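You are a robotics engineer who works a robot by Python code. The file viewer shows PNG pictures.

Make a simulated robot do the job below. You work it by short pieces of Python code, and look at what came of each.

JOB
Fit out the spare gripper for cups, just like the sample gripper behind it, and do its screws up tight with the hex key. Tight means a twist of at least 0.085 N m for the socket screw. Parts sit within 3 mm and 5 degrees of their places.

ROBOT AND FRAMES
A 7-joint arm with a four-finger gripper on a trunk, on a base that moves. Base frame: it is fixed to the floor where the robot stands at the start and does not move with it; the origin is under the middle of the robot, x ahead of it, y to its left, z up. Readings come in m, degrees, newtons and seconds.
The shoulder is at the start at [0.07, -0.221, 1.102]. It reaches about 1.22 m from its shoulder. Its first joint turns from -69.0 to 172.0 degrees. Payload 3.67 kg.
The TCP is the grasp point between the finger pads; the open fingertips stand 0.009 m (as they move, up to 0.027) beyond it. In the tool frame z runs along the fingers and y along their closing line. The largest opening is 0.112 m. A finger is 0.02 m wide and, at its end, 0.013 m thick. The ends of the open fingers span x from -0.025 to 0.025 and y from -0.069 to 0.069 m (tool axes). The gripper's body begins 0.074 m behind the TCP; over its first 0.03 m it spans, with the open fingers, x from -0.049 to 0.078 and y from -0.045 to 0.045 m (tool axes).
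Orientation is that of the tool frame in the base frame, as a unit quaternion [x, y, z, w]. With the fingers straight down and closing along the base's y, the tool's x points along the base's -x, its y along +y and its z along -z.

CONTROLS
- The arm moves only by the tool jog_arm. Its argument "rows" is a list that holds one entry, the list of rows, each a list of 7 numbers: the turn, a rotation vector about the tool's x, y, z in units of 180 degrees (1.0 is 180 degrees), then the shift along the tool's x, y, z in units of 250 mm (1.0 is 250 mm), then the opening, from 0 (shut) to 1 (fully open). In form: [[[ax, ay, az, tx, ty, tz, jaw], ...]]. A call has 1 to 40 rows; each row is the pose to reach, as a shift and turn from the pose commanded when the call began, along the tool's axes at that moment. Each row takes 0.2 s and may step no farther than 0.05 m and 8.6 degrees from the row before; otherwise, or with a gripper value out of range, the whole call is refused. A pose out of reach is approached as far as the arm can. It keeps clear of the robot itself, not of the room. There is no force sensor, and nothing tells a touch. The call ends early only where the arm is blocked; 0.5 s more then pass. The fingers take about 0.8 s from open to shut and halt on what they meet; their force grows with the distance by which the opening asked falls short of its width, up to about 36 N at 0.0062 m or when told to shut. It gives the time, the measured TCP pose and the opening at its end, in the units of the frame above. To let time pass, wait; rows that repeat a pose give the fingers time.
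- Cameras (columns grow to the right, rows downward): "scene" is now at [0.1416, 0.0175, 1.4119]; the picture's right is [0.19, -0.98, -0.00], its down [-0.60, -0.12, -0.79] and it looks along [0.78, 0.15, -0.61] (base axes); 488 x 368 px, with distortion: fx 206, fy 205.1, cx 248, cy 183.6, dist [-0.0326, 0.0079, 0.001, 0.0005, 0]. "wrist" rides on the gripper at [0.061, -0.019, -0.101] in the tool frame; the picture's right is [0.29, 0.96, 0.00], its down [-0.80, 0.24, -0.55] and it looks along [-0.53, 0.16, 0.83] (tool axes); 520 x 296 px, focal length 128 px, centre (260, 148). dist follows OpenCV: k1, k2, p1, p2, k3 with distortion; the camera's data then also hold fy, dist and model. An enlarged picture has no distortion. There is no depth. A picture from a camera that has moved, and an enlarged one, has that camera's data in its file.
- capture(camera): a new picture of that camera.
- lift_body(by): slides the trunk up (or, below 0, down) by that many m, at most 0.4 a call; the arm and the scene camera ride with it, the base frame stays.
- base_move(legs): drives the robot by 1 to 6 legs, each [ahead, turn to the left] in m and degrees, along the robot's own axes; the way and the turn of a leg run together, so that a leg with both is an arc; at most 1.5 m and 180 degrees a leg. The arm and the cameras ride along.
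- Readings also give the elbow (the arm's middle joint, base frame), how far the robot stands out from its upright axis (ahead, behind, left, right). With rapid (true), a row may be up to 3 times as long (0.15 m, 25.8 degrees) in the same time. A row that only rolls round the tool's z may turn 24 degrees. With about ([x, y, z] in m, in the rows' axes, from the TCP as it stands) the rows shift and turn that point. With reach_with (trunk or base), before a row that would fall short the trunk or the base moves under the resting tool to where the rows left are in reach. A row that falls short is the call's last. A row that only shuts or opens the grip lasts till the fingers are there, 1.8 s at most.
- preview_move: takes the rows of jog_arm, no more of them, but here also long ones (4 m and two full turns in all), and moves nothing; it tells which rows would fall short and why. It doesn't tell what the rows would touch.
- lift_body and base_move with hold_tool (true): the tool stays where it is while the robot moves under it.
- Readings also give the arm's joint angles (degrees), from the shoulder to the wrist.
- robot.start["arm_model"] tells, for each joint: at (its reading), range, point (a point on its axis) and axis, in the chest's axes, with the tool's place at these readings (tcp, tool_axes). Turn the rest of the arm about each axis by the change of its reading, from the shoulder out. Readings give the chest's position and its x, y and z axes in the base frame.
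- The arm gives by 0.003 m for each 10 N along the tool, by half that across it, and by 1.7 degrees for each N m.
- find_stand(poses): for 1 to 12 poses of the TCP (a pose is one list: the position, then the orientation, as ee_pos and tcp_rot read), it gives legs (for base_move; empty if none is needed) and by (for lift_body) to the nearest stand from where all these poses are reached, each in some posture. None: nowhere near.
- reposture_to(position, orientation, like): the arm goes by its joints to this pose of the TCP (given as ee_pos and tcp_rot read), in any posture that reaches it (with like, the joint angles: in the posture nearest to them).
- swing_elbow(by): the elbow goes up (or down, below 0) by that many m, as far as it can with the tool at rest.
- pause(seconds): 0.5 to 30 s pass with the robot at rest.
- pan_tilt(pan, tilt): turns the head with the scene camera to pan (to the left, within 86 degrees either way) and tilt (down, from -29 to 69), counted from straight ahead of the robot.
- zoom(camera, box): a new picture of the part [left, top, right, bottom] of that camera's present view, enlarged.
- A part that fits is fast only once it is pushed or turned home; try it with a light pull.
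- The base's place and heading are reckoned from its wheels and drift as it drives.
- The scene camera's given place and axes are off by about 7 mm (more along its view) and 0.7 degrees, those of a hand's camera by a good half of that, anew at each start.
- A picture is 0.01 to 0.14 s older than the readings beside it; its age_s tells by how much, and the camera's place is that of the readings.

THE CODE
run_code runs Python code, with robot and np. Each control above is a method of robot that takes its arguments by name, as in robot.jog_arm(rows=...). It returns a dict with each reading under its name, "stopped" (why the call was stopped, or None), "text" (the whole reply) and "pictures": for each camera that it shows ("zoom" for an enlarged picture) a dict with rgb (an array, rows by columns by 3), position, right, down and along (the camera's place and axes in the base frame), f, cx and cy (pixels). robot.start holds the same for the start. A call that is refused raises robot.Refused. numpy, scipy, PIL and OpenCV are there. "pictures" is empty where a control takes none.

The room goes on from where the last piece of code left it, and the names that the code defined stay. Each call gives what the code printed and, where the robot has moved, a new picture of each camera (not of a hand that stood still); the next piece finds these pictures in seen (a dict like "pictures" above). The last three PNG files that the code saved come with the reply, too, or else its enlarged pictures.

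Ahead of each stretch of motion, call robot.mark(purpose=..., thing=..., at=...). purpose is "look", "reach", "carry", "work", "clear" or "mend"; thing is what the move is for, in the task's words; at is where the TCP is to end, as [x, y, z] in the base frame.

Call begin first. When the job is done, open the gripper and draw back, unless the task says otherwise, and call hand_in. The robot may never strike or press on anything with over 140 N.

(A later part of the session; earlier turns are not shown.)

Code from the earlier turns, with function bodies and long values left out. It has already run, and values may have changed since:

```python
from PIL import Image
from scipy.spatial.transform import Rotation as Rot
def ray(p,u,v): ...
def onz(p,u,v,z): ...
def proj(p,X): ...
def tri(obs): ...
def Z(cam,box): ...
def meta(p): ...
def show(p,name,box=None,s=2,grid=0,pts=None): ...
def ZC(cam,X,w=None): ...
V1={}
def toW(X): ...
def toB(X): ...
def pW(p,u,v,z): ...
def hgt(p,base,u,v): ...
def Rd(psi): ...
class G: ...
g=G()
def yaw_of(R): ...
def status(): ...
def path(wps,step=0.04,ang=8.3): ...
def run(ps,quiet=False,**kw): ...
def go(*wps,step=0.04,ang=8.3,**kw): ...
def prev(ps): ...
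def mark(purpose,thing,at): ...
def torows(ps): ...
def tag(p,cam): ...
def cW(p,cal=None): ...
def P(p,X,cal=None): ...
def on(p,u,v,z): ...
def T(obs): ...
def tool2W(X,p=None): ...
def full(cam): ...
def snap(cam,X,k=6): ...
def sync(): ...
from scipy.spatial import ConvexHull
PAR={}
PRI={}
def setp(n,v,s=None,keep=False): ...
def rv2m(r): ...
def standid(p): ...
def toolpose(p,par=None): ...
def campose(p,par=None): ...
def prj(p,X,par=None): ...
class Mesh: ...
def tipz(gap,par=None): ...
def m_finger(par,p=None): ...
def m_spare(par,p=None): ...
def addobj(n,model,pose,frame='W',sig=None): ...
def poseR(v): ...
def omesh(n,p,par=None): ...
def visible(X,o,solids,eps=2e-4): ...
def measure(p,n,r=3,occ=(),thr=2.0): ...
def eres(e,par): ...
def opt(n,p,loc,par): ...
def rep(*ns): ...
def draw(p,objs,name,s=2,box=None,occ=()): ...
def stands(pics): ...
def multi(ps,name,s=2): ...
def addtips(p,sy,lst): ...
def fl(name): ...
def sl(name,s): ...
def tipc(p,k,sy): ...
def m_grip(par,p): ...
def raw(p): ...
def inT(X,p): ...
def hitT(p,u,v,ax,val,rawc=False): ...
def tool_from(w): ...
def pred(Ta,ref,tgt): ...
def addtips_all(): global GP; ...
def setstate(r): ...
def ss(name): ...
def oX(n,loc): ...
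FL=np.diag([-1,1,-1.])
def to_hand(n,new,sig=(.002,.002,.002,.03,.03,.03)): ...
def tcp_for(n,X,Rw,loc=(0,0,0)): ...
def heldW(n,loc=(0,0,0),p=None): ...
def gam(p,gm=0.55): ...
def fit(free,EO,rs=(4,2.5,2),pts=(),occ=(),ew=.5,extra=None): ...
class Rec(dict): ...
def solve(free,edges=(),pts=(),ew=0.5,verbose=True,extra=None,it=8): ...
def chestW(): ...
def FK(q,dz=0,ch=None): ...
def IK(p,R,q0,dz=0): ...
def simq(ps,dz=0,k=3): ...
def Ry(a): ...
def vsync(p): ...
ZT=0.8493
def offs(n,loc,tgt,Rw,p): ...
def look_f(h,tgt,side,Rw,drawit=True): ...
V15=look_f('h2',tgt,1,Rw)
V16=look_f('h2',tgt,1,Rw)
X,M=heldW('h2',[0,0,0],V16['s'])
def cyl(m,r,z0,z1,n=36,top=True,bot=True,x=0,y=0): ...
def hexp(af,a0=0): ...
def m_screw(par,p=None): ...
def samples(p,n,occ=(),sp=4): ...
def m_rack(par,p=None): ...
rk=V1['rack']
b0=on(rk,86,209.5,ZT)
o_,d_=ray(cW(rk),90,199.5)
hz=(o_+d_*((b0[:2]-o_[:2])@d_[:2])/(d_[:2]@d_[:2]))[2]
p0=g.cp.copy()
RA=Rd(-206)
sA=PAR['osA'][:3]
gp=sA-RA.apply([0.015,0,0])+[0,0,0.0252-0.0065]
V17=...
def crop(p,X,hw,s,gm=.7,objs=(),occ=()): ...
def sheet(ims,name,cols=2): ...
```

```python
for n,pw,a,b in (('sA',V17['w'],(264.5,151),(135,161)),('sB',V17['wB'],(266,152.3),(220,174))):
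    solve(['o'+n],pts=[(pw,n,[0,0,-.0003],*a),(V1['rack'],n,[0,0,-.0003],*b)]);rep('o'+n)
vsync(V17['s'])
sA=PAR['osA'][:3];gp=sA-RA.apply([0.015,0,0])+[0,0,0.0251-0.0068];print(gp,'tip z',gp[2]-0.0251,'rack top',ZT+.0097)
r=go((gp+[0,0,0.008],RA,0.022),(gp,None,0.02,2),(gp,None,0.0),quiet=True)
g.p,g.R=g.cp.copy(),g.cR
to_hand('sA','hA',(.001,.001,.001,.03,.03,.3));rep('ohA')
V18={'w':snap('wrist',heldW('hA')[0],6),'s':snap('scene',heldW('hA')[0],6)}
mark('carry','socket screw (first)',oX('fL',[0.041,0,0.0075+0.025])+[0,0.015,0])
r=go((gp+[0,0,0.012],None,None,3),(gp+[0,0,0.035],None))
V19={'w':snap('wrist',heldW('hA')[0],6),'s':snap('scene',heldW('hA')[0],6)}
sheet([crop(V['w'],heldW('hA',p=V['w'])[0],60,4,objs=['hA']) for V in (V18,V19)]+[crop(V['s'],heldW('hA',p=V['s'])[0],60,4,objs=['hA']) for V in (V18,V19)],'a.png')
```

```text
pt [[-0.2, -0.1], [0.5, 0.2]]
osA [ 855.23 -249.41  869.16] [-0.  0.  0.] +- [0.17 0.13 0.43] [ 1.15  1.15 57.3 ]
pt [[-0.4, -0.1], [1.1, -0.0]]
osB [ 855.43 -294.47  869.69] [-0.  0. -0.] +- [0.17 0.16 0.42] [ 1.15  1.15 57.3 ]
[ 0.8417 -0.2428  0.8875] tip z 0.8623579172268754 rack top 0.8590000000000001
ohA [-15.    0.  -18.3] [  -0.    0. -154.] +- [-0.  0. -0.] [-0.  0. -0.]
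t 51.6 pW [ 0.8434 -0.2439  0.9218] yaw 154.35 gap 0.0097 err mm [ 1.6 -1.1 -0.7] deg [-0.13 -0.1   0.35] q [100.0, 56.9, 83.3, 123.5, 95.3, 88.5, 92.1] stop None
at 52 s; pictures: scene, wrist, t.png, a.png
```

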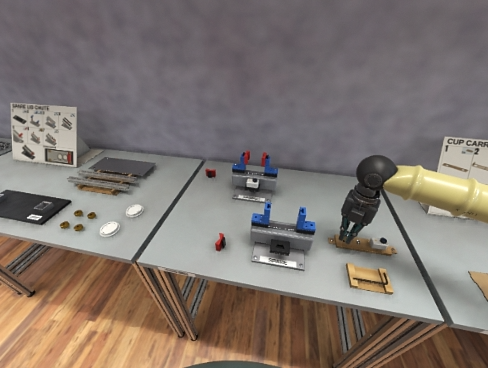

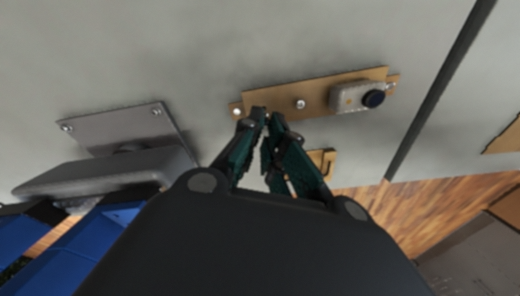

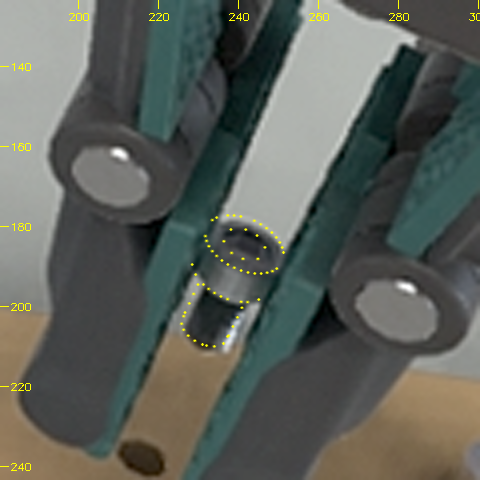

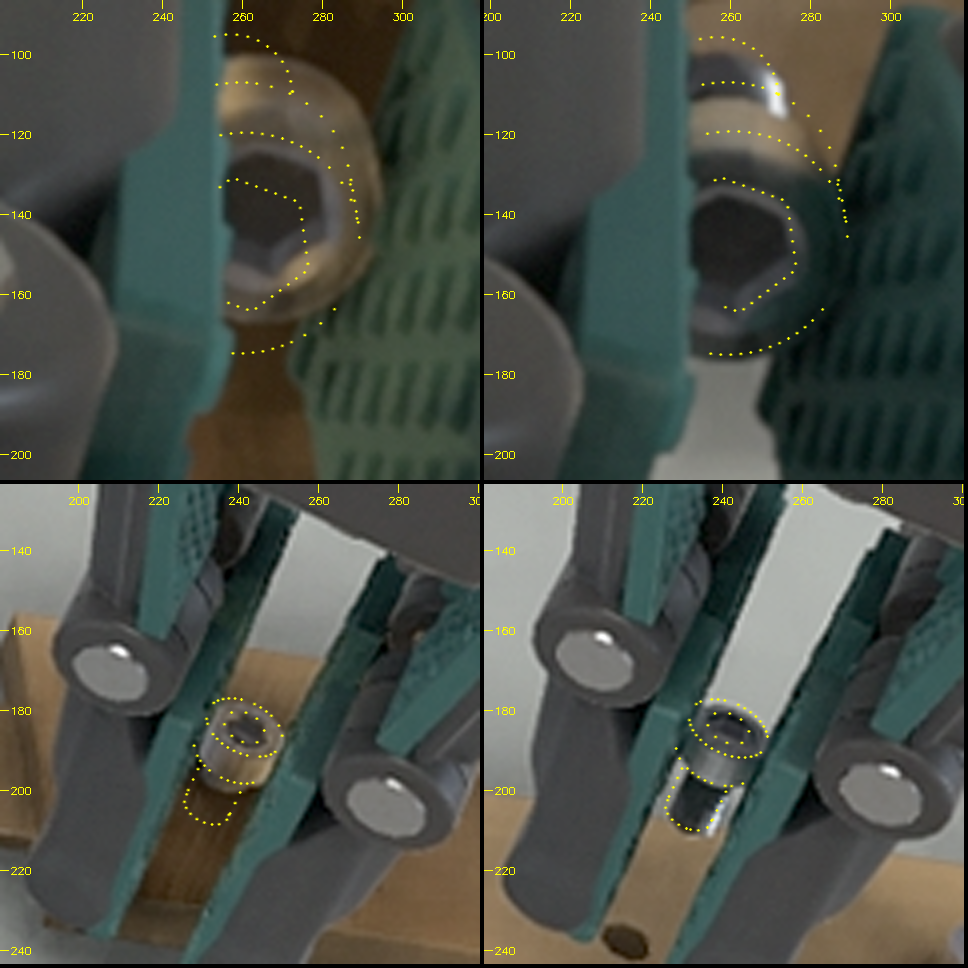

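```python
import tempfile
def crop(p,X,hw,s,gm=.7,objs=(),occ=()):
    u,v=prj(p,np.array([X]))[0];l,t=int(u)-hw,int(v)-hw;H,W=p['rgb'].shape[:2];l=min(max(l,0),W-2*hw);t=min(max(t,0),H-2*hw)
    q=dict(p);q['rgb']=gam(p,gm)
    if objs: draw(q,objs,'/tmp/t.bmp',s,[l,t,l+2*hw,t+2*hw],occ)
    else: show(q,'/tmp/t.bmp',[l,t,l+2*hw,t+2*hw],s,10)
    return np.array(Image.open('/tmp/t.bmp'))
PRI['ohA'][1][3:5]=.06
fit(['ohA','dScr']+stands([V19['s']]),[(V19['w'],'hA'),(V19['s'],'hA')],rs=(4,2,1.5));rep('ohA','dScr',*stands([V19['s']]))
X=heldW('hA',[0,0,-.008],p=V19['w'])[0]
sheet([crop(V19['w'],X,50,5),crop(V19['w'],X,50,5,objs=['hA']),crop(V19['s'],X,25,10),crop(V19['s'],X,25,10,objs=['hA'])],'a.png')
```

```text
edge med [('hA', 40, 0.42), ('hA', 43, 0.31)]
ohA [-14.72   0.21 -18.18] [  -0.37    1.21 -154.13] +- [0.27 0.14 0.7 ] [0.48 0.46 3.26]
dScr [ 4.81  5.72  3.03 12.08  5.58]
tS0.8434_-0.2439_0.9218 [-0.23 -0.14 -0.24] [ 0.  0. -0.] +- [0.83 0.57 0.86] [0.11 0.11 0.11]
sS0.8434_-0.2439_0.9218 [0.02 0.01 0.02] [-0.   -0.01  0.  ] +- [0.3  0.29 0.3 ] [0.03 0.03 0.03]
at 52 s; pictures: a.png
```

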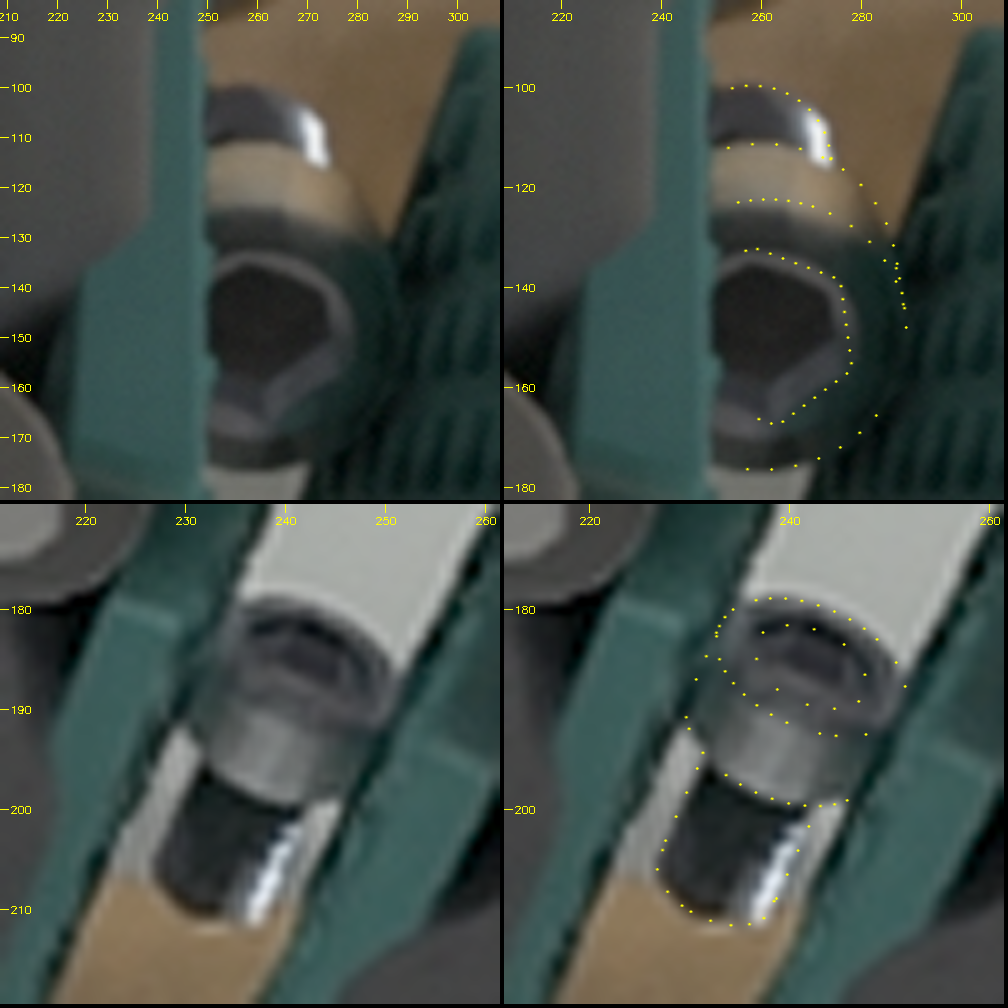

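```python
setp('dScr',[4.9,5.8,3,12.1,5.4],[.1,.2,.1,.3,.3])
fit(['ofL','ofR'],[(V17['sp'],'fL'),(V17['sp'],'fR')],rs=(2,2),occ=('spare',));rep('ofL','ofR')
def tcp_pt(n,loc,X,R):
    v=PAR['o'+n];return np.array(X)-R.as_matrix()@FL@(v[:3]+poseR(v)@np.array(loc,float))
def upright(n,R):
    v=PAR['o'+n];a=R.as_matrix()@FL@poseR(v)[:,2];return Rot.from_rotvec(np.cross(a,[0,0,1]))*R
TIP=[0,0,-0.0179]
hL=oX('spare',[0,0.08193,0.0077]);print(hL,oX('fL',[0.0409,0,0.0075]))
RL=upright('hA',Rd(-255));p=tcp_pt('hA',TIP,hL,RL);print(p)
vsync(V19['s'])
ps=path([([0.84,-0.20,1.02],Rd(-215)),([0.825,-0.12,1.07],Rd(-228)),([p[0],p[1]-0.005,1.07],RL),(p+[0,0,0.03],None),(p+[0,0,0.006],None,None,2)]);prev(ps)
r=run(ps)
V20={'w':snap('wrist',hL+[0,0,0.01],6),'w2':snap('wrist',oX('fL',[0.008,0,0.05]),5),'s':snap('scene',hL+[0,-0.04,0.01],6)}
draw(V20['w'],['hA','fL','spare'],'a.png');draw(V20['w2'],['hA','fL','spare'],'b.png');draw(V20['s'],['hA','fL','spare'],'c.png')
```

```text
edge med [('fL', 220, 0.26), ('fR', 232, 0.21)]
edge med [('fL', 220, 0.24), ('fR', 232, 0.22)]
ofL [802.61   1.67 958.2 ] [-0.03  0.03 89.92] +- [0.51 0.08 0.54] [0.16 0.09 0.17]
ofR [803.91 -80.66 957.89] [  0.16  -0.12 -89.14] +- [0.48 0.11 0.51] [0.15 0.08 0.15]
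[0.8037 0.0423 0.9646] [0.8027 0.0426 0.9657]
[0.7998 0.0568 1.0004]
every row is in reach
t 54.8 pW [0.7986 0.0577 1.0049] yaw 105.01 gap 0.0097 err mm [-1.2  0.9 -1.5] deg [-0.2   0.07  0.01] q [110.7, 22.5, 83.4, 115.4, 107.0, 84.2, 166.3] stop None
at 55 s; pictures: scene, wrist, a.png, b.png, c.png
```

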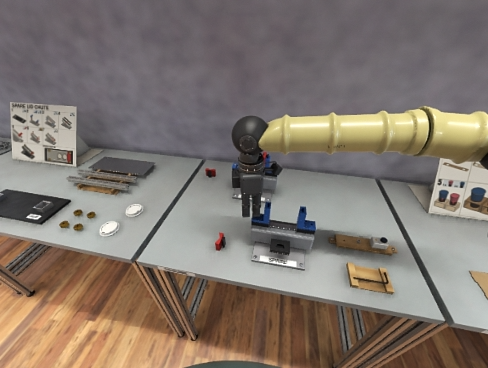

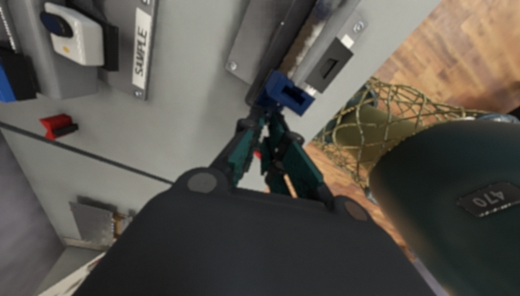

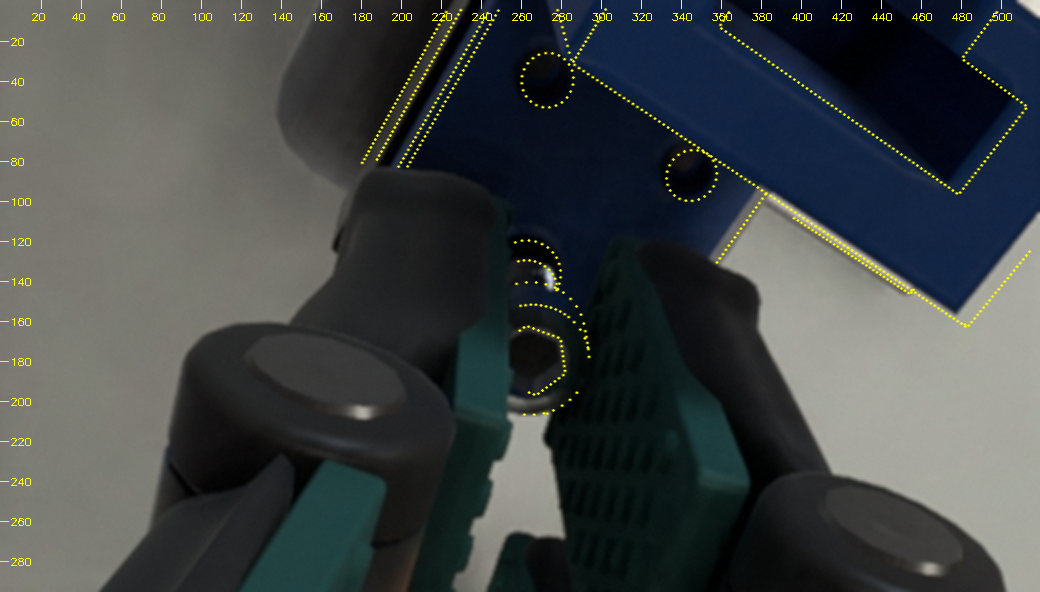

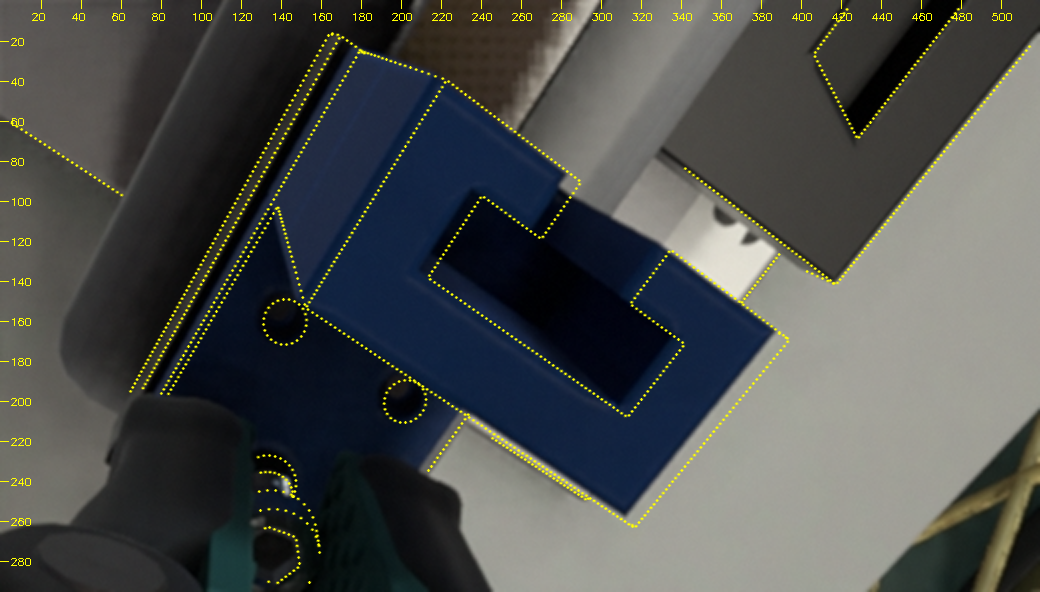

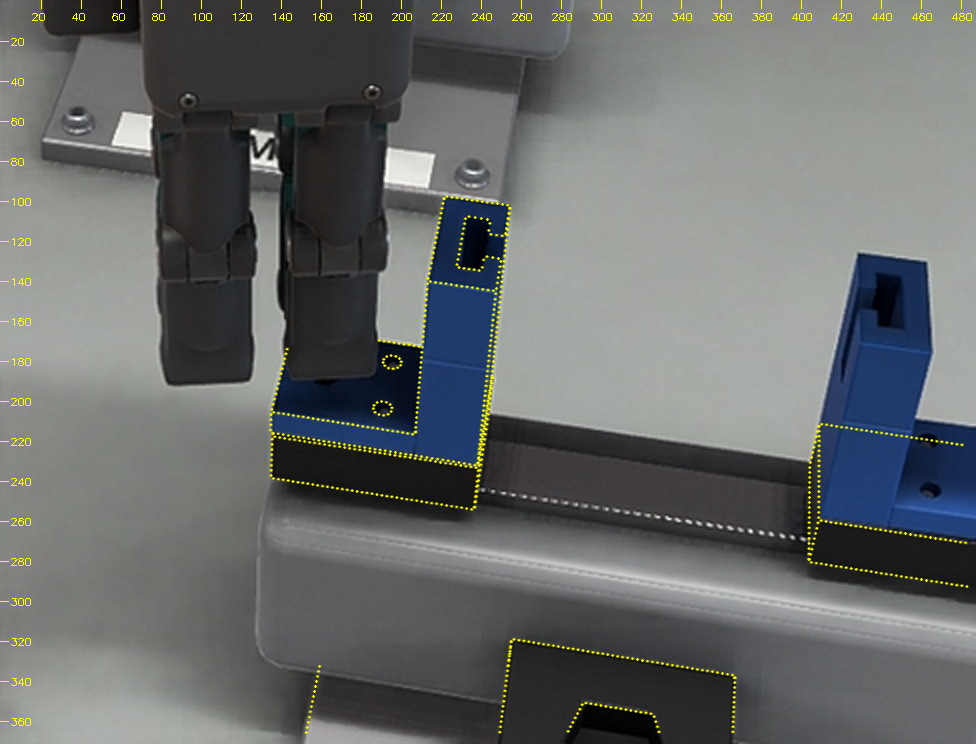

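```python
zs=PAR['ospare'][2]
for n in ('fL','fR'):
    v=PAR['o'+n].copy();v[2]=zs+.0002;v[3:5]=0;v[0]=.8037 if n=='fL' else .8043;setp('o'+n,v,[.0005,.0005,.0003,.002,.002,.02])
PRI['dF']=(PAR['dF'].copy(),np.ones(14)*.3)
EF=[(V20['w'],'fL'),(V20['w2'],'fL'),(V20['w2'],'spare'),(V20['w'],'spare'),(V20['s'],'fL'),(V20['s'],'fR'),(V20['s'],'spare'),(V17['sp'],'fL'),(V17['sp'],'fR'),(V17['sp'],'spare')]
fit(stands([V20['s']]),EF[:7],rs=(8,4),occ=('spare','fL','fR','hA'))
fit(['ofL','ofR','dF']+stands([V20['s'],V17['sp']])[1:]+stands([V20['s']]),EF,rs=(3,2,2),occ=('spare','fL','fR','hA'));rep('ofL','ofR','dF',*stands([V20['s']]))
PRI['ohA']=(PAR['ohA'].copy(),np.array([.0003]*3+[.01,.01,.1]))
fit(['ohA'],[(V20['w'],'hA'),(V19['w'],'hA'),(V19['s'],'hA')],rs=(2,1.5));rep('ohA')
hF=oX('fL',[PAR['dF'][5]*1e-3,0,PAR['dF'][4]*1e-3]);print(hF,hL,heldW('hA',TIP,V20['w'])[0])
sheet([crop(V20['w'],hL+[0,0,.008],70,4,.5),crop(V20['w'],hL+[0,0,.008],70,4,.5,objs=['hA','fL'])],'a.png');draw(V20['w2'],['hA','fL','spare'],'b.png')
```

```text
edge med [('fL', 232, 0.56), ('fL', 368, 0.4), ('spare', 252, 0.37), ('spare', 68, 0.48), ('fL', 200, 0.26), ('fR', 180, 0.34), ('spare', 214, 0.25)]
edge med [('fL', 232, 0.23), ('fL', 358, 0.26), ('spare', 251, 0.21), ('spare', 69, 0.25), ('fL', 197, 0.27), ('fR', 173, 0.22), ('spare', 212, 0.2), ('fL', 222, 0.24), ('fR', 233, 0.21), ('spare', 277, 0.18)]
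edge med [('fL', 232, 0.23), ('fL', 359, 0.26), ('spare', 252, 0.21), ('spare', 69, 0.25), ('fL', 197, 0.27), ('fR', 173, 0.22), ('spare', 211, 0.2), ('fL', 220, 0.24), ('fR', 233, 0.21), ('spare', 277, 0.19)]
ofL [803.64   1.67 957.33] [ 0.1   0.01 90.25] +- [0.03 0.05 0.09] [0.05 0.05 0.05]
ofR [804.34 -80.77 957.25] [ -0.09  -0.03 -89.06] +- [0.24 0.07 0.25] [0.09 0.06 0.12]
dF [51.92 29.8  15.9  59.5   7.41 40.97 25.03  8.06  3.47  2.53  4.01  9.93 17.9   7.84]
tS0.7986_0.0577_1.0049 [ 0.51 -0.03  0.41] [ 0.03  0.29 -0.02] +- [0.04 0.05 0.13] [0.02 0.04 0.03]
sS0.7986_0.0577_1.0049 [ 0.17 -0.08 -0.32] [-0.02 -0.01  0.04] +- [0.23 0.23 0.23] [0.02 0.02 0.02]
edge med [('hA', 36, 0.39), ('hA', 37, 0.47), ('hA', 36, 0.29)]
ohA [-14.76   0.24 -18.23] [  -0.33    1.04 -155.43] +- [0.05 0.06 0.11] [0.26 0.24 2.2 ]
[0.8035 0.0426 0.9647] [0.8037 0.0423 0.9646] [0.8029 0.043  0.9694]
at 55 s; pictures: a.png, b.png
```

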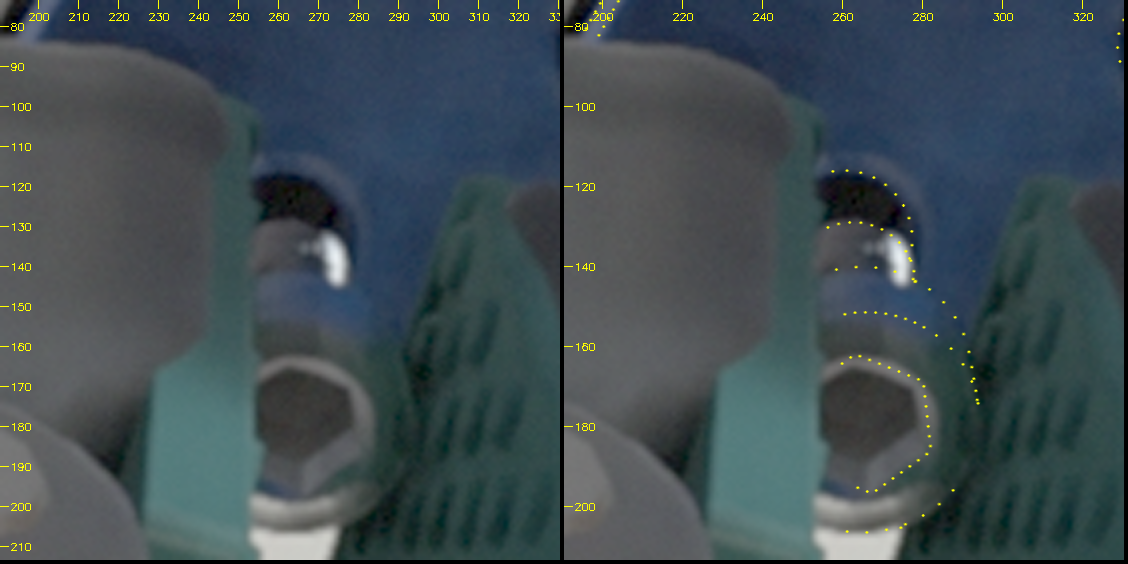

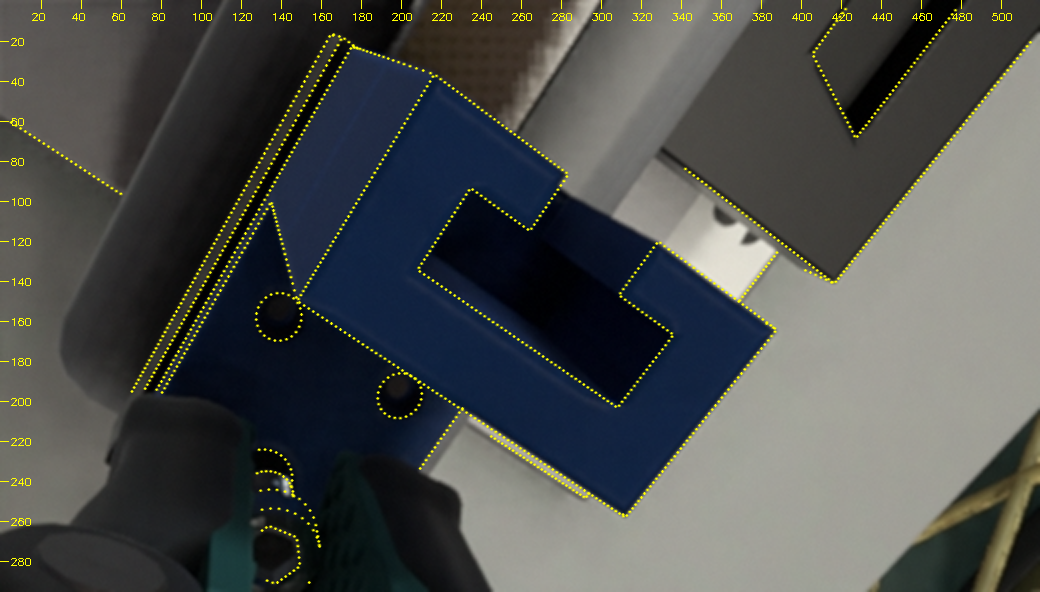

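```python
vsync(V20['s'])
hLx=(hF+hL)/2
RL=upright('hA',g.R);p=tcp_pt('hA',TIP,hLx,RL)
r=go((p+[0,0,0.002],RL),(p+[0,0,-0.0095],None,None,4))
def look_s(h,f,hole,side,tip=True):
    V={'w':snap('wrist',hole+[0,0,0.005],6),'w2':snap('wrist',oX(f,[0.008,0,0.05]),5),'s':snap('scene',hole+[0,-side*0.04,0.01],6)}
    fit(stands([V['s']]),[(V['w'],f),(V['w2'],f),(V['w2'],'spare'),(V['s'],f),(V['s'],'spare')],rs=(12,6,3,2),occ=('spare','fL','fR')+((h,) if h else ()));rep(*stands([V['s']]))
    print('actual-cmd',(toolpose(V['s'])[0]-g.cp)*1e3)
    if h: print('tip-hole',(heldW(h,TIP,V['w'])[0]-hole)*1e3)
    sheet([crop(V['w'],hole+[0,0,.005],70,4,.5),crop(V['w'],hole+[0,0,.005],70,4,.5,objs=[f]+([h] if h else []))],'a.png');draw(V['w2'],[f,'spare'],'b.png');draw(V['s'],['fL','fR','spare'],'c.png')
    return V
V21=look_s('hA','fL',hLx,1)
```

```text
t 56.0 pW [0.7999 0.0558 0.9925] yaw 104.91 gap 0.0096 err mm [ 0.2 -1.2  1.4] deg [-0.27 -0.51 -0.07] q [110.3, 22.6, 82.4, 116.0, 105.6, 83.3, 166.7] stop None
edge med [('fL', 181, 0.41), ('fL', 363, 0.29), ('spare', 210, 0.32), ('fL', 180, 0.21), ('spare', 227, 0.3)]
tS0.7999_0.0558_0.9925 [-0.23  0.68 -0.13] [-0.18  0.19  0.06] +- [0.02 0.01 0.04] [0.02 0.01 0.02]
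sS0.7999_0.0558_0.9925 [-0.28  0.26  0.12] [-0.05  0.01  0.06] +- [0.25 0.23 0.23] [0.02 0.02 0.02]
actual-cmd [-0.0371 -0.4685  1.2666]
tip-hole [ 0.1608 -0.7565 -8.0938]
at 56 s; pictures: scene, wrist, a.png, b.png, c.png
```

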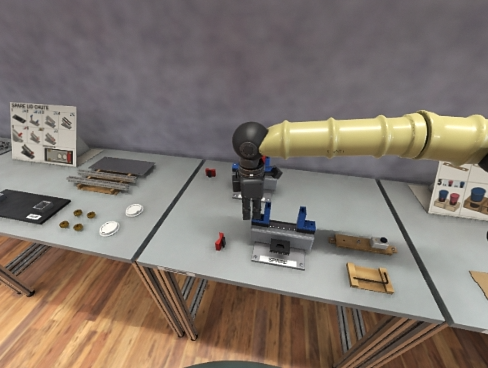

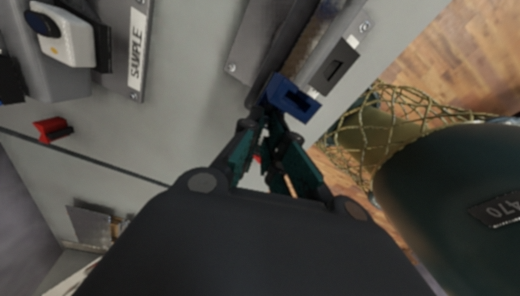

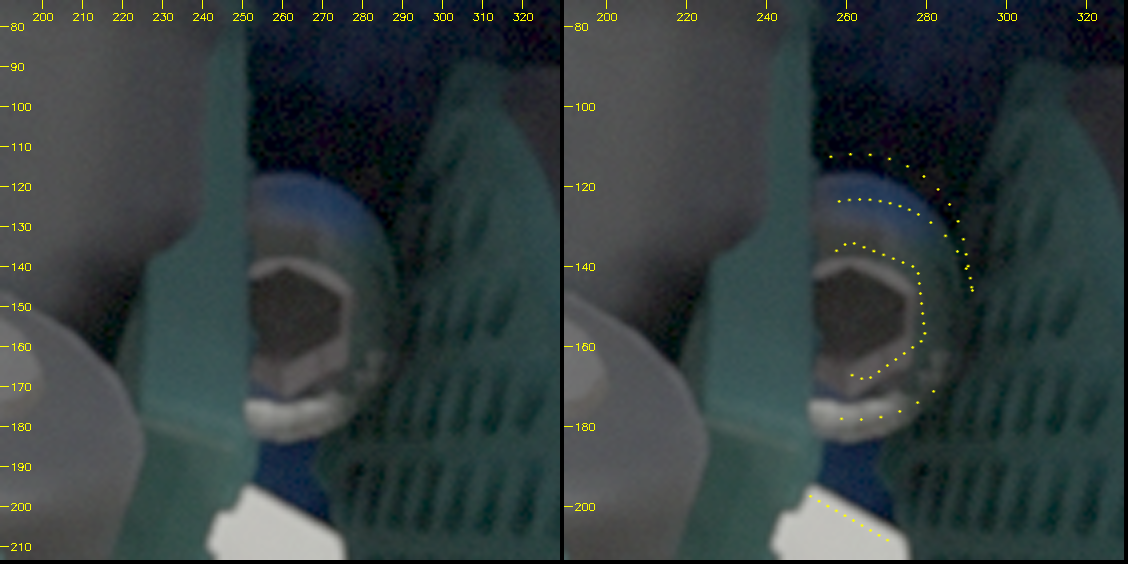

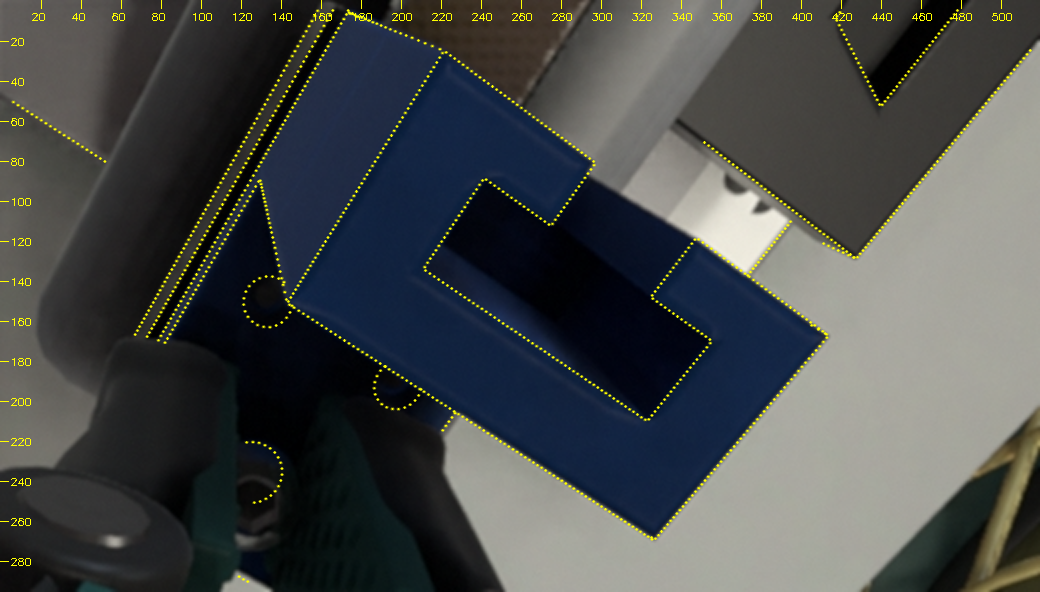

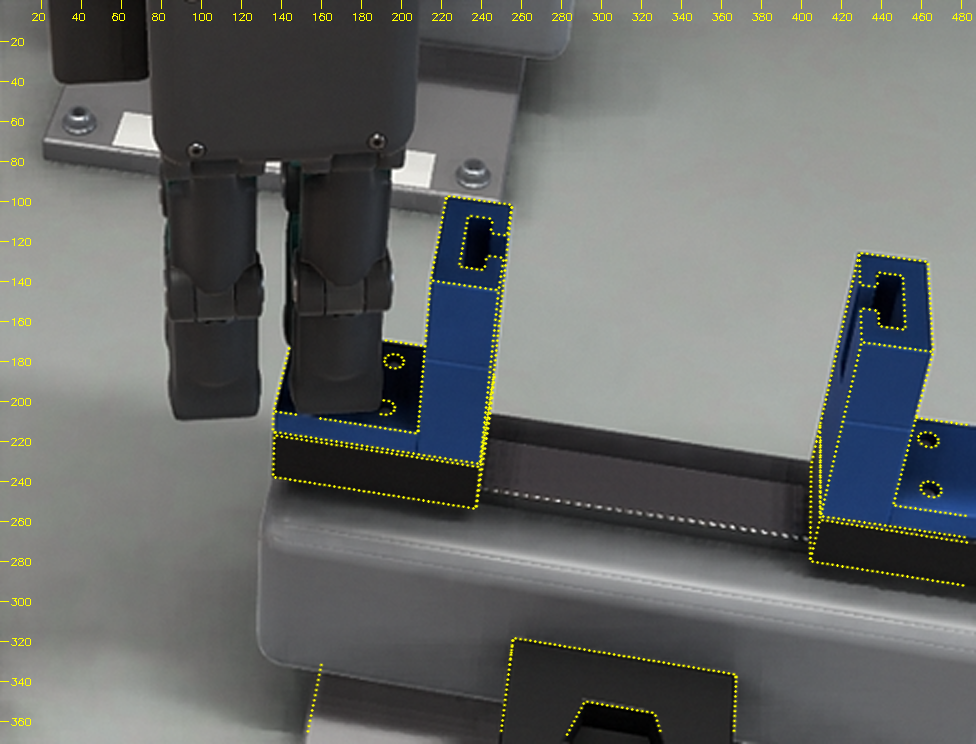

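```python
vsync(V21['s'])
p0=g.cp.copy()-[0,0,0.0013];g.cp=p0.copy()
mark('clear','socket screw (first)',p0+[0,0,0.07])
r=go((p0+[0,0,0.001],None,0.016),(p0+[0,0.001,0.012],None,0.02),quiet=True)
V22={'w':snap('wrist',hLx+[0,0,0.01],6),'w2':snap('wrist',oX('fL',[0.008,0,0.05]),5)}
RB=Rd(-180);sB=PAR['osB'][:3];gp=sB-RB.apply([0.015,0,0])+[0,0,0.0251-0.0068]
mark('reach','socket screw (second)',gp)
r=go((p0+[0,0.002,0.065],None,0.024),([0.815,-0.06,1.07],Rd(-225)),([0.83,-0.17,1.05],Rd(-200),0.026),(gp+[0,0.012,0.07],RB,0.024),(gp+[0,0,0.022],RB,0.024,2),step=0.045)
V23={'w':snap('wrist',sB,6),'w2':snap('wrist',[0.856,-0.31,0.865],4),'w3':snap('wrist',[0.856,-0.355,0.87],4),'s':snap('scene',[0.85,-0.29,0.88],6),'sp':snap('scene',oX('spare',[0,0,0.01]),6)}
addobj('sL',m_screw,[*(hLx+[0,0,0.0099]),0,0,0],sig=[.0005,.0005,.003,.02,.02,1.])
sheet([crop(V22['w'],hLx+[0,0,.008],50,5,.5),crop(V23['sp'],hLx+[0,0,.005],25,10),crop(V23['w'],sB,50,5,objs=['sB']),crop(V23['sp'],hLx+[0,0,.005],25,10,objs=['sL','fL'])],'a.png');draw(V23['sp'],['fL','fR','spare'],'b.png')
```

```text
t 61.0 pW [ 0.8406 -0.2947  0.907 ] yaw 179.92 gap 0.0236 err mm [ 0.1 -0.2 -3. ] deg [ 0.43  0.05 -0.08] q [98.1, 62.5, 84.5, 123.6, 94.4, 89.1, 61.3] stop None
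at 61 s; pictures: scene, wrist, a.png, b.png
```

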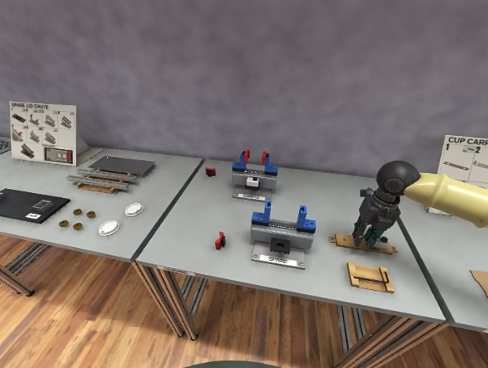

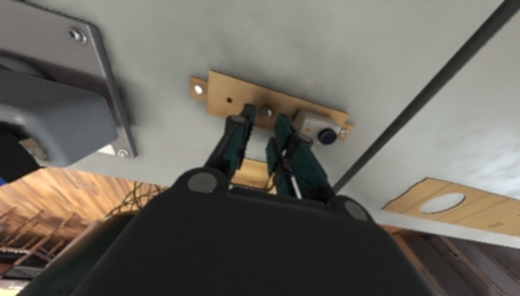

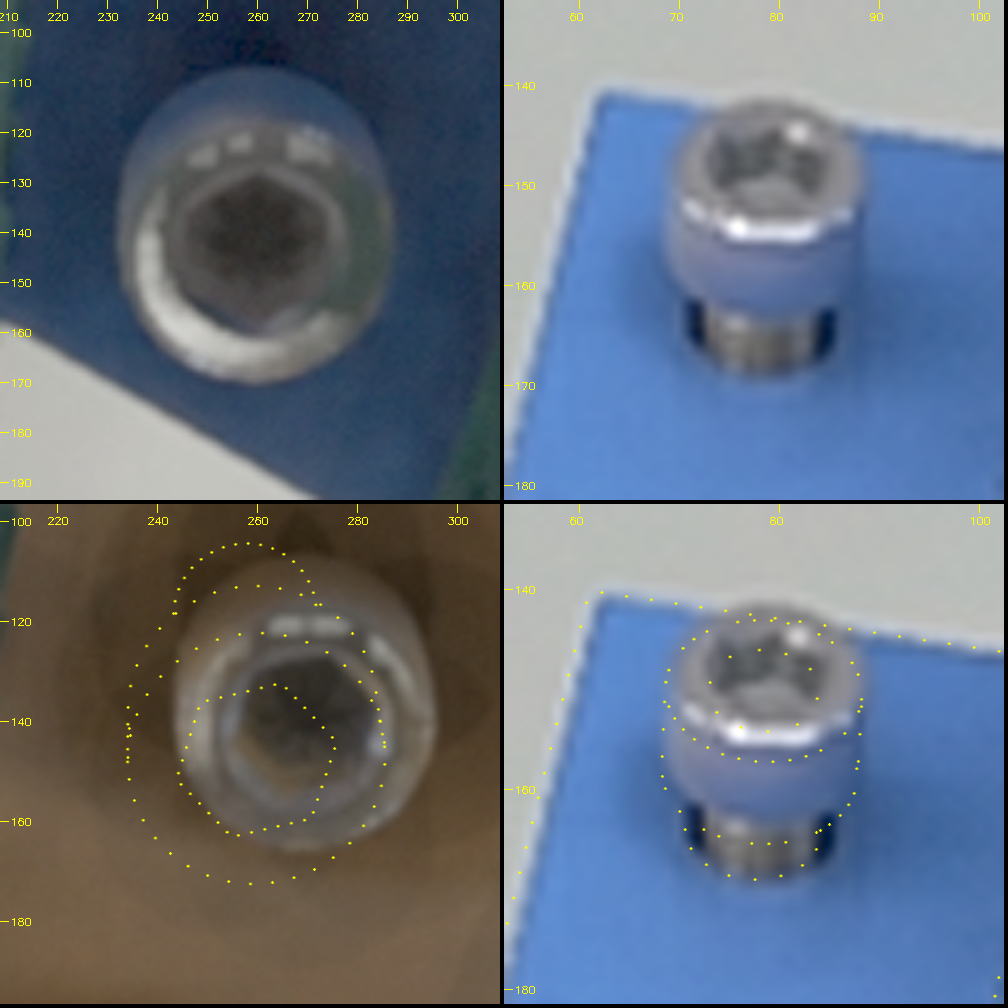

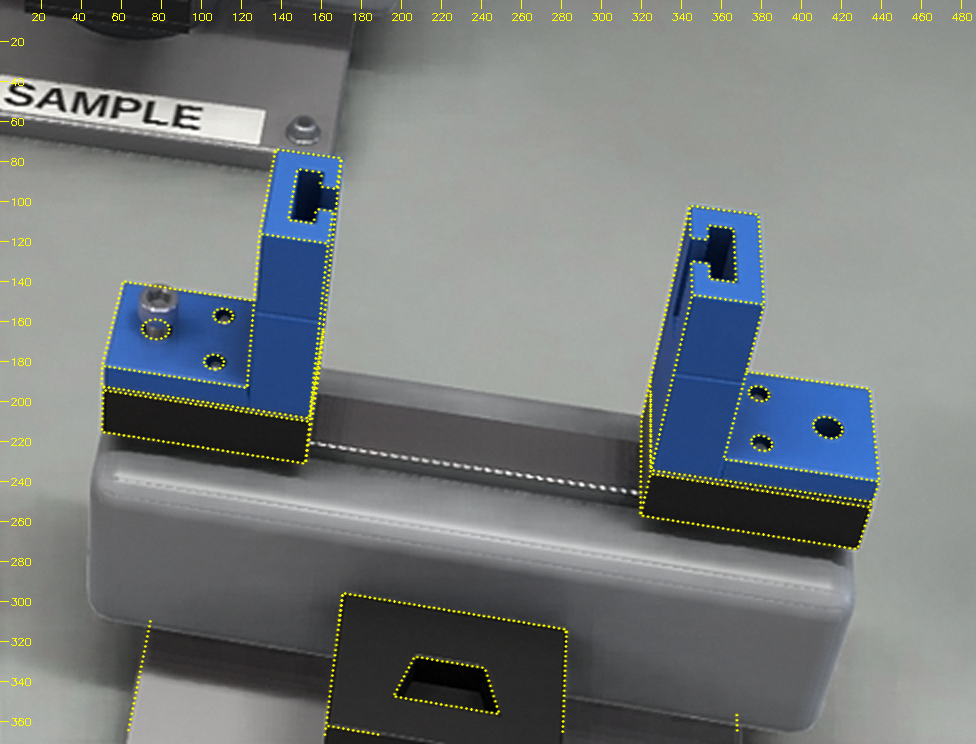

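```python
fit(stands([V22['w']]),[(V22['w'],'fL'),(V22['w2'],'fL'),(V22['w2'],'spare')],rs=(10,5,2),occ=('spare','fL','sL'))
fit(stands([V23['s']]),[(V23['w'],'rack'),(V23['w2'],'rack'),(V23['s'],'rack'),(V23['sp'],'spare'),(V23['sp'],'fL'),(V23['sp'],'fR')],rs=(12,6,3,2),occ=('fL','fR','spare'));rep(*stands([V23['s']]))
X,e=T([(V22['w'],260,143.3),(V23['sp'],79,148.2)]);print('left screw top rel hole',(X-hLx)*1e3,e)
print('sB',on(V23['w'],269,140.5,PAR['osB'][2]),PAR['osB'][:3])
vsync(V23['s'])
sB=on(V23['w'],269,140.5,0.8692);PAR['osB'][:3]=sB
gp=sB-RB.apply([0.015,0,0])+[0,0,0.0251-0.0068]
r=go((gp+[0,0,0.008],RB,0.022),(gp,None,0.02,2),(gp,None,0.0),quiet=True)
g.p,g.R=g.cp.copy(),g.cR
to_hand('sB','hB',(.001,.001,.0005,.05,.05,.3));rep('ohB')
hR=(oX('spare',[0,-0.08193,0.0077])+oX('fR',[0.04097,0,0.0074]))/2;print(hR,oX('fR',[0.04097,0,0.0074]))
RR=Rd(-62);p=tcp_pt('hB',TIP,hR,RR)
mark('carry','socket screw (second)',p)
r=go((gp+[0,0,0.012],None,None,3),(gp+[0,0,0.04],Rd(-176)),([0.815,-0.22,1.0],Rd(-110)),(p+[0,-0.012,0.022],RR),(p+[0,0,0.007],None,None,2))
V24=look_s('hB','fR',hR,-1)
```

```text
edge med [('fL', 204, 0.47), ('fL', 360, 0.36), ('spare', 242, 0.26)]
edge med [('rack', 115, 0.45), ('rack', 166, 0.62), ('rack', 263, 0.25), ('spare', 276, 0.2), ('fL', 215, 0.4), ('fR', 232, 0.22)]
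tS0.8406_-0.2947_0.9070 [-0.99  3.88  2.1 ] [ 0.02 -0.2   0.23] +- [0.08 0.26 0.14] [0.1  0.11 0.04]
sS0.8406_-0.2947_0.9070 [-0.31  0.11  0.24] [-0.02 -0.01  0.04] +- [0.19 0.17 0.17] [0.01 0.02 0.01]
left screw top rel hole [ 0.2666  0.0219 10.9561] [0.0001, 0.0001]
sB [ 0.8558 -0.2921  0.8697] [ 0.8554 -0.2945  0.8697]
ohB [-15.    0.  -18.3] [ -0.   0. 180.] +- [-0.  0. -0.] [-0.  0.  0.]
[ 0.8049 -0.1217  0.9646] [ 0.805  -0.1217  0.9647]
t 66.8 pW [ 0.813  -0.1381  1.0062] yaw -62.02 gap 0.01 err mm [ 1.1 -3.2 -1.6] deg [-0.13  0.2  -0.02] q [100.3, 45.6, 94.2, 123.6, 102.7, 95.7, -38.7] stop None
edge med [('fR', 269, 0.25), ('fR', 394, 0.28), ('spare', 216, 0.45), ('fR', 219, 0.25), ('spare', 245, 0.19)]
tS0.8130_-0.1381_1.0062 [ 0.42  0.75 -0.77] [ 0.    0.11 -0.29] +- [0.02 0.01 0.05] [0.02 0.01 0.02]
sS0.8130_-0.1381_1.0062 [ 0.11  0.08 -0.06] [-0.   -0.    0.01] +- [0.23 0.23 0.22] [0.02 0.02 0.02]
actual-cmd [ 1.5554 -2.4291 -2.352 ]
tip-hole [ 1.431  -2.4675  4.6584]
at 67 s; pictures: scene, wrist, a.png, b.png, c.png
```

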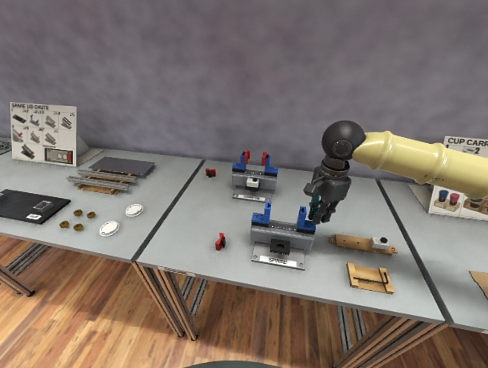

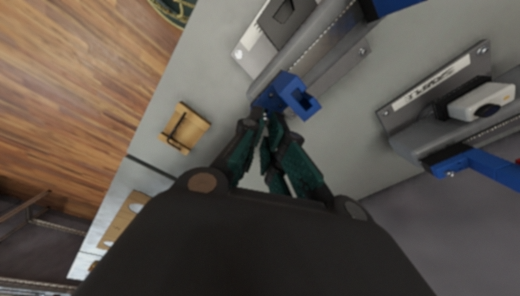

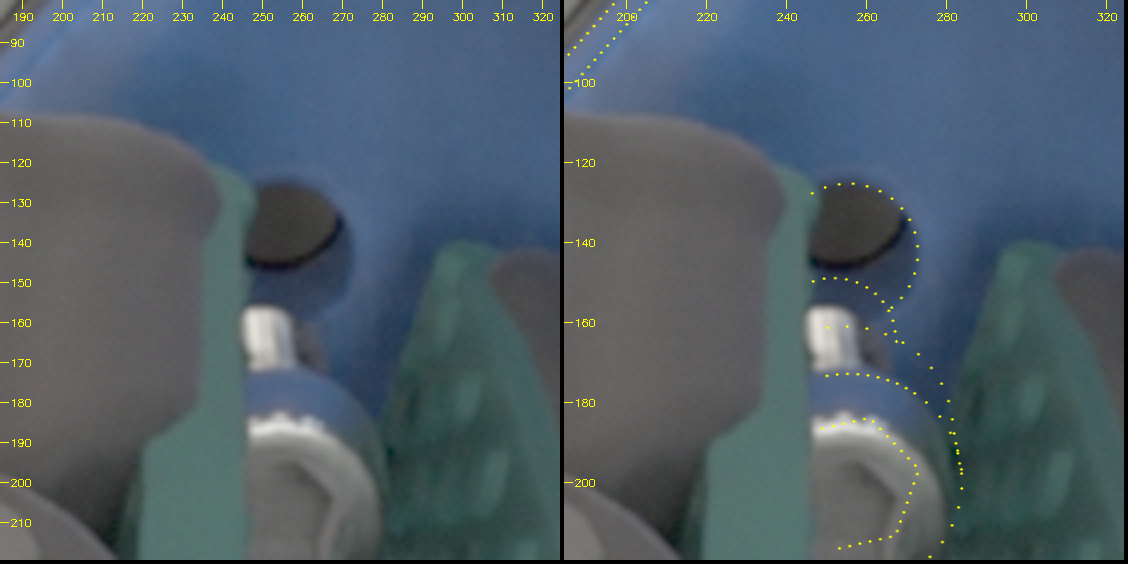

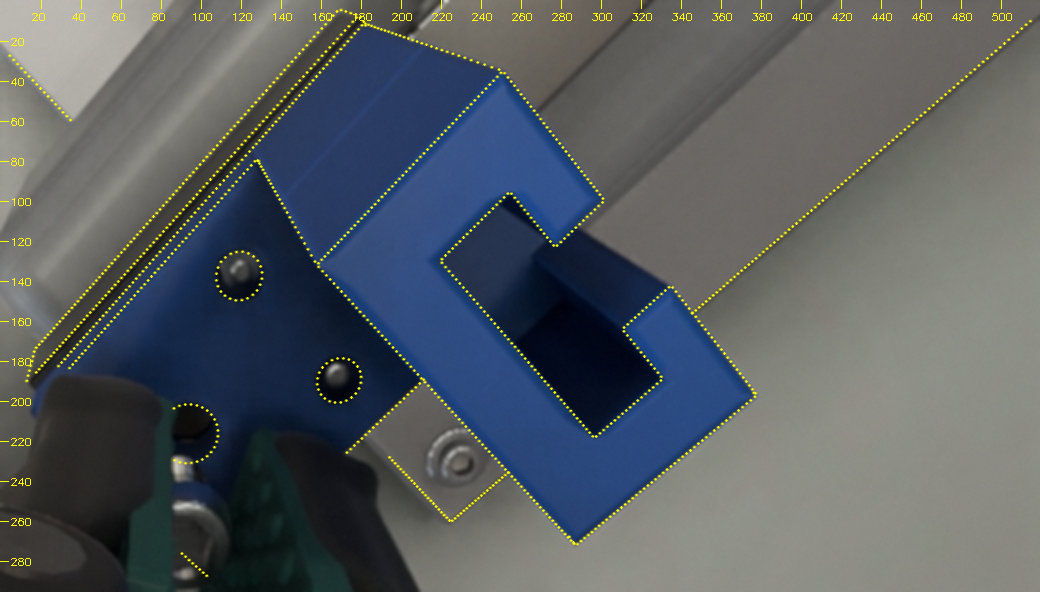

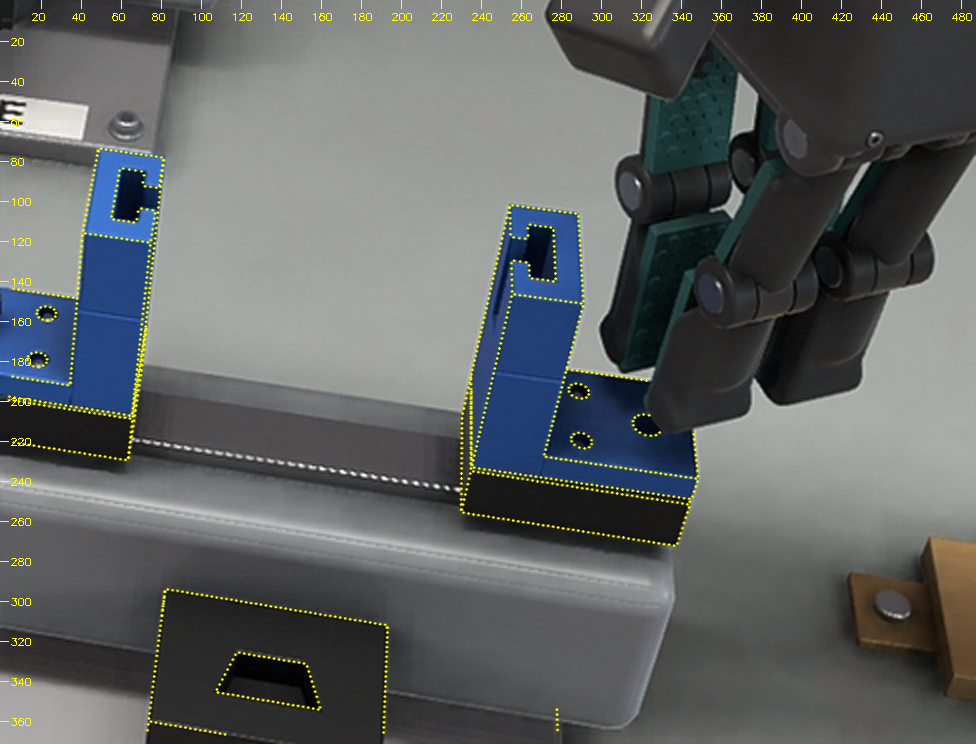

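```python
V24['ws']=snap('wrist',heldW('hB',p=V24['w'])[0],6)
setp('ohB',[-.0141,.00024,-.016,0,0,np.pi],[.002,.00008,.002,.006,.03,.6])
best=[]
for a in range(0,60,10):
    PAR['ohB'][:]=[-.0141,.00024,-.016,0,0,np.pi+np.radians(a-30)]
    ED=[]
    for r_ in (4,2,1.5):
        ED=[measure(V24['ws'],'hB',r_)];solve(['ohB'],ED,verbose=False)
    print(a,np.round(PAR['ohB'][:3]*1e3,2),np.round(np.degrees(PAR['ohB'][3:]),1),len(ED[0]['A']),np.mean(np.minimum(np.abs(eres(ED[0],PAR)),1)));best.append((np.mean(np.minimum(np.abs(eres(ED[0],PAR)),1)),PAR['ohB'].copy()))
PAR['ohB']=min(best,key=lambda t:t[0])[1]
X=heldW('hB',[0,0,-.006],p=V24['w'])[0]
sheet([crop(V24['ws'],X,55,5),crop(V24['ws'],X,55,5,objs=['hB','fR'])],'a.png')
print((heldW('hB',TIP,V24['w'])[0]-hR)*1e3)
```

```text
0 [-13.45   0.24 -17.78] [ -0.   -1.  170.9] 35 0.40142959010383383
10 [-13.2    0.23 -18.46] [  0.   -0.7 181.7] 41 0.45106472118356117
20 [-13.2    0.24 -18.41] [  0.   -0.8 181.8] 41 0.4465148157858595
30 [-13.2    0.23 -18.42] [  0.   -0.7 181.7] 40 0.4164707148036939
40 [-13.19   0.24 -18.41] [  0.   -0.7 181.8] 42 0.44571791600527133
50 [-13.2    0.24 -18.4 ] [  0.   -0.8 182. ] 40 0.4289974331010759
[ 2.272  -3.4401  5.1748]
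at 67 s; pictures: a.png
```

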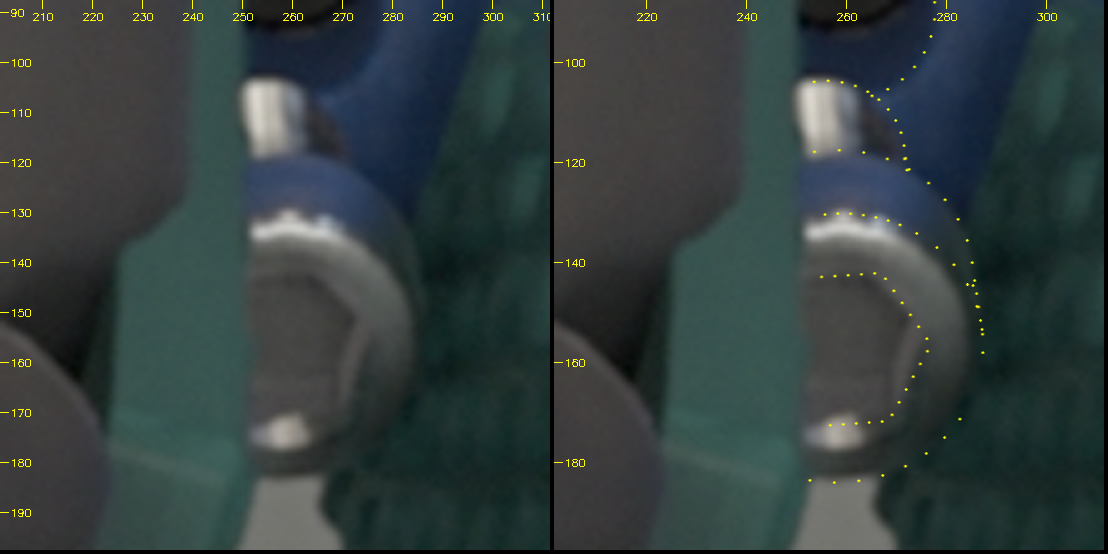

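```python
PAR['ohB'][:3]+=np.array([-0.36*.5,0,.5])*1e-3
vsync(V24['s'])
RR=upright('hB',g.R);p=tcp_pt('hB',TIP,hR,RR)
r=go((p+[0,0,0.0025],RR,None,2))
V25=look_s('hB','fR',hR,-1)
```

```text
t 67.8 pW [ 0.8118 -0.1322  1.0042] yaw -62.02 gap 0.01 err mm [0.9 1.4 1.6] deg [ 0.33 -0.43  0.29] q [100.5, 45.2, 93.8, 124.2, 101.7, 95.6, -37.7] stop None
edge med [('fR', 249, 0.27), ('fR', 360, 0.28), ('spare', 177, 0.4), ('fR', 201, 0.24), ('spare', 246, 0.14)]
tS0.8118_-0.1322_1.0042 [-0.6  -1.52 -0.93] [-0.03  0.07 -0.35] +- [0.02 0.01 0.06] [0.02 0.01 0.03]
sS0.8118_-0.1322_1.0042 [-0.03  0.01  0.  ] [ 0.01  0.01 -0.01] +- [0.23 0.23 0.22] [0.02 0.02 0.02]
actual-cmd [ 0.3259 -0.1613  0.6979]
tip-hole [0.563  0.0288 3.2226]
at 68 s; pictures: scene, wrist, a.png, b.png, c.png
```

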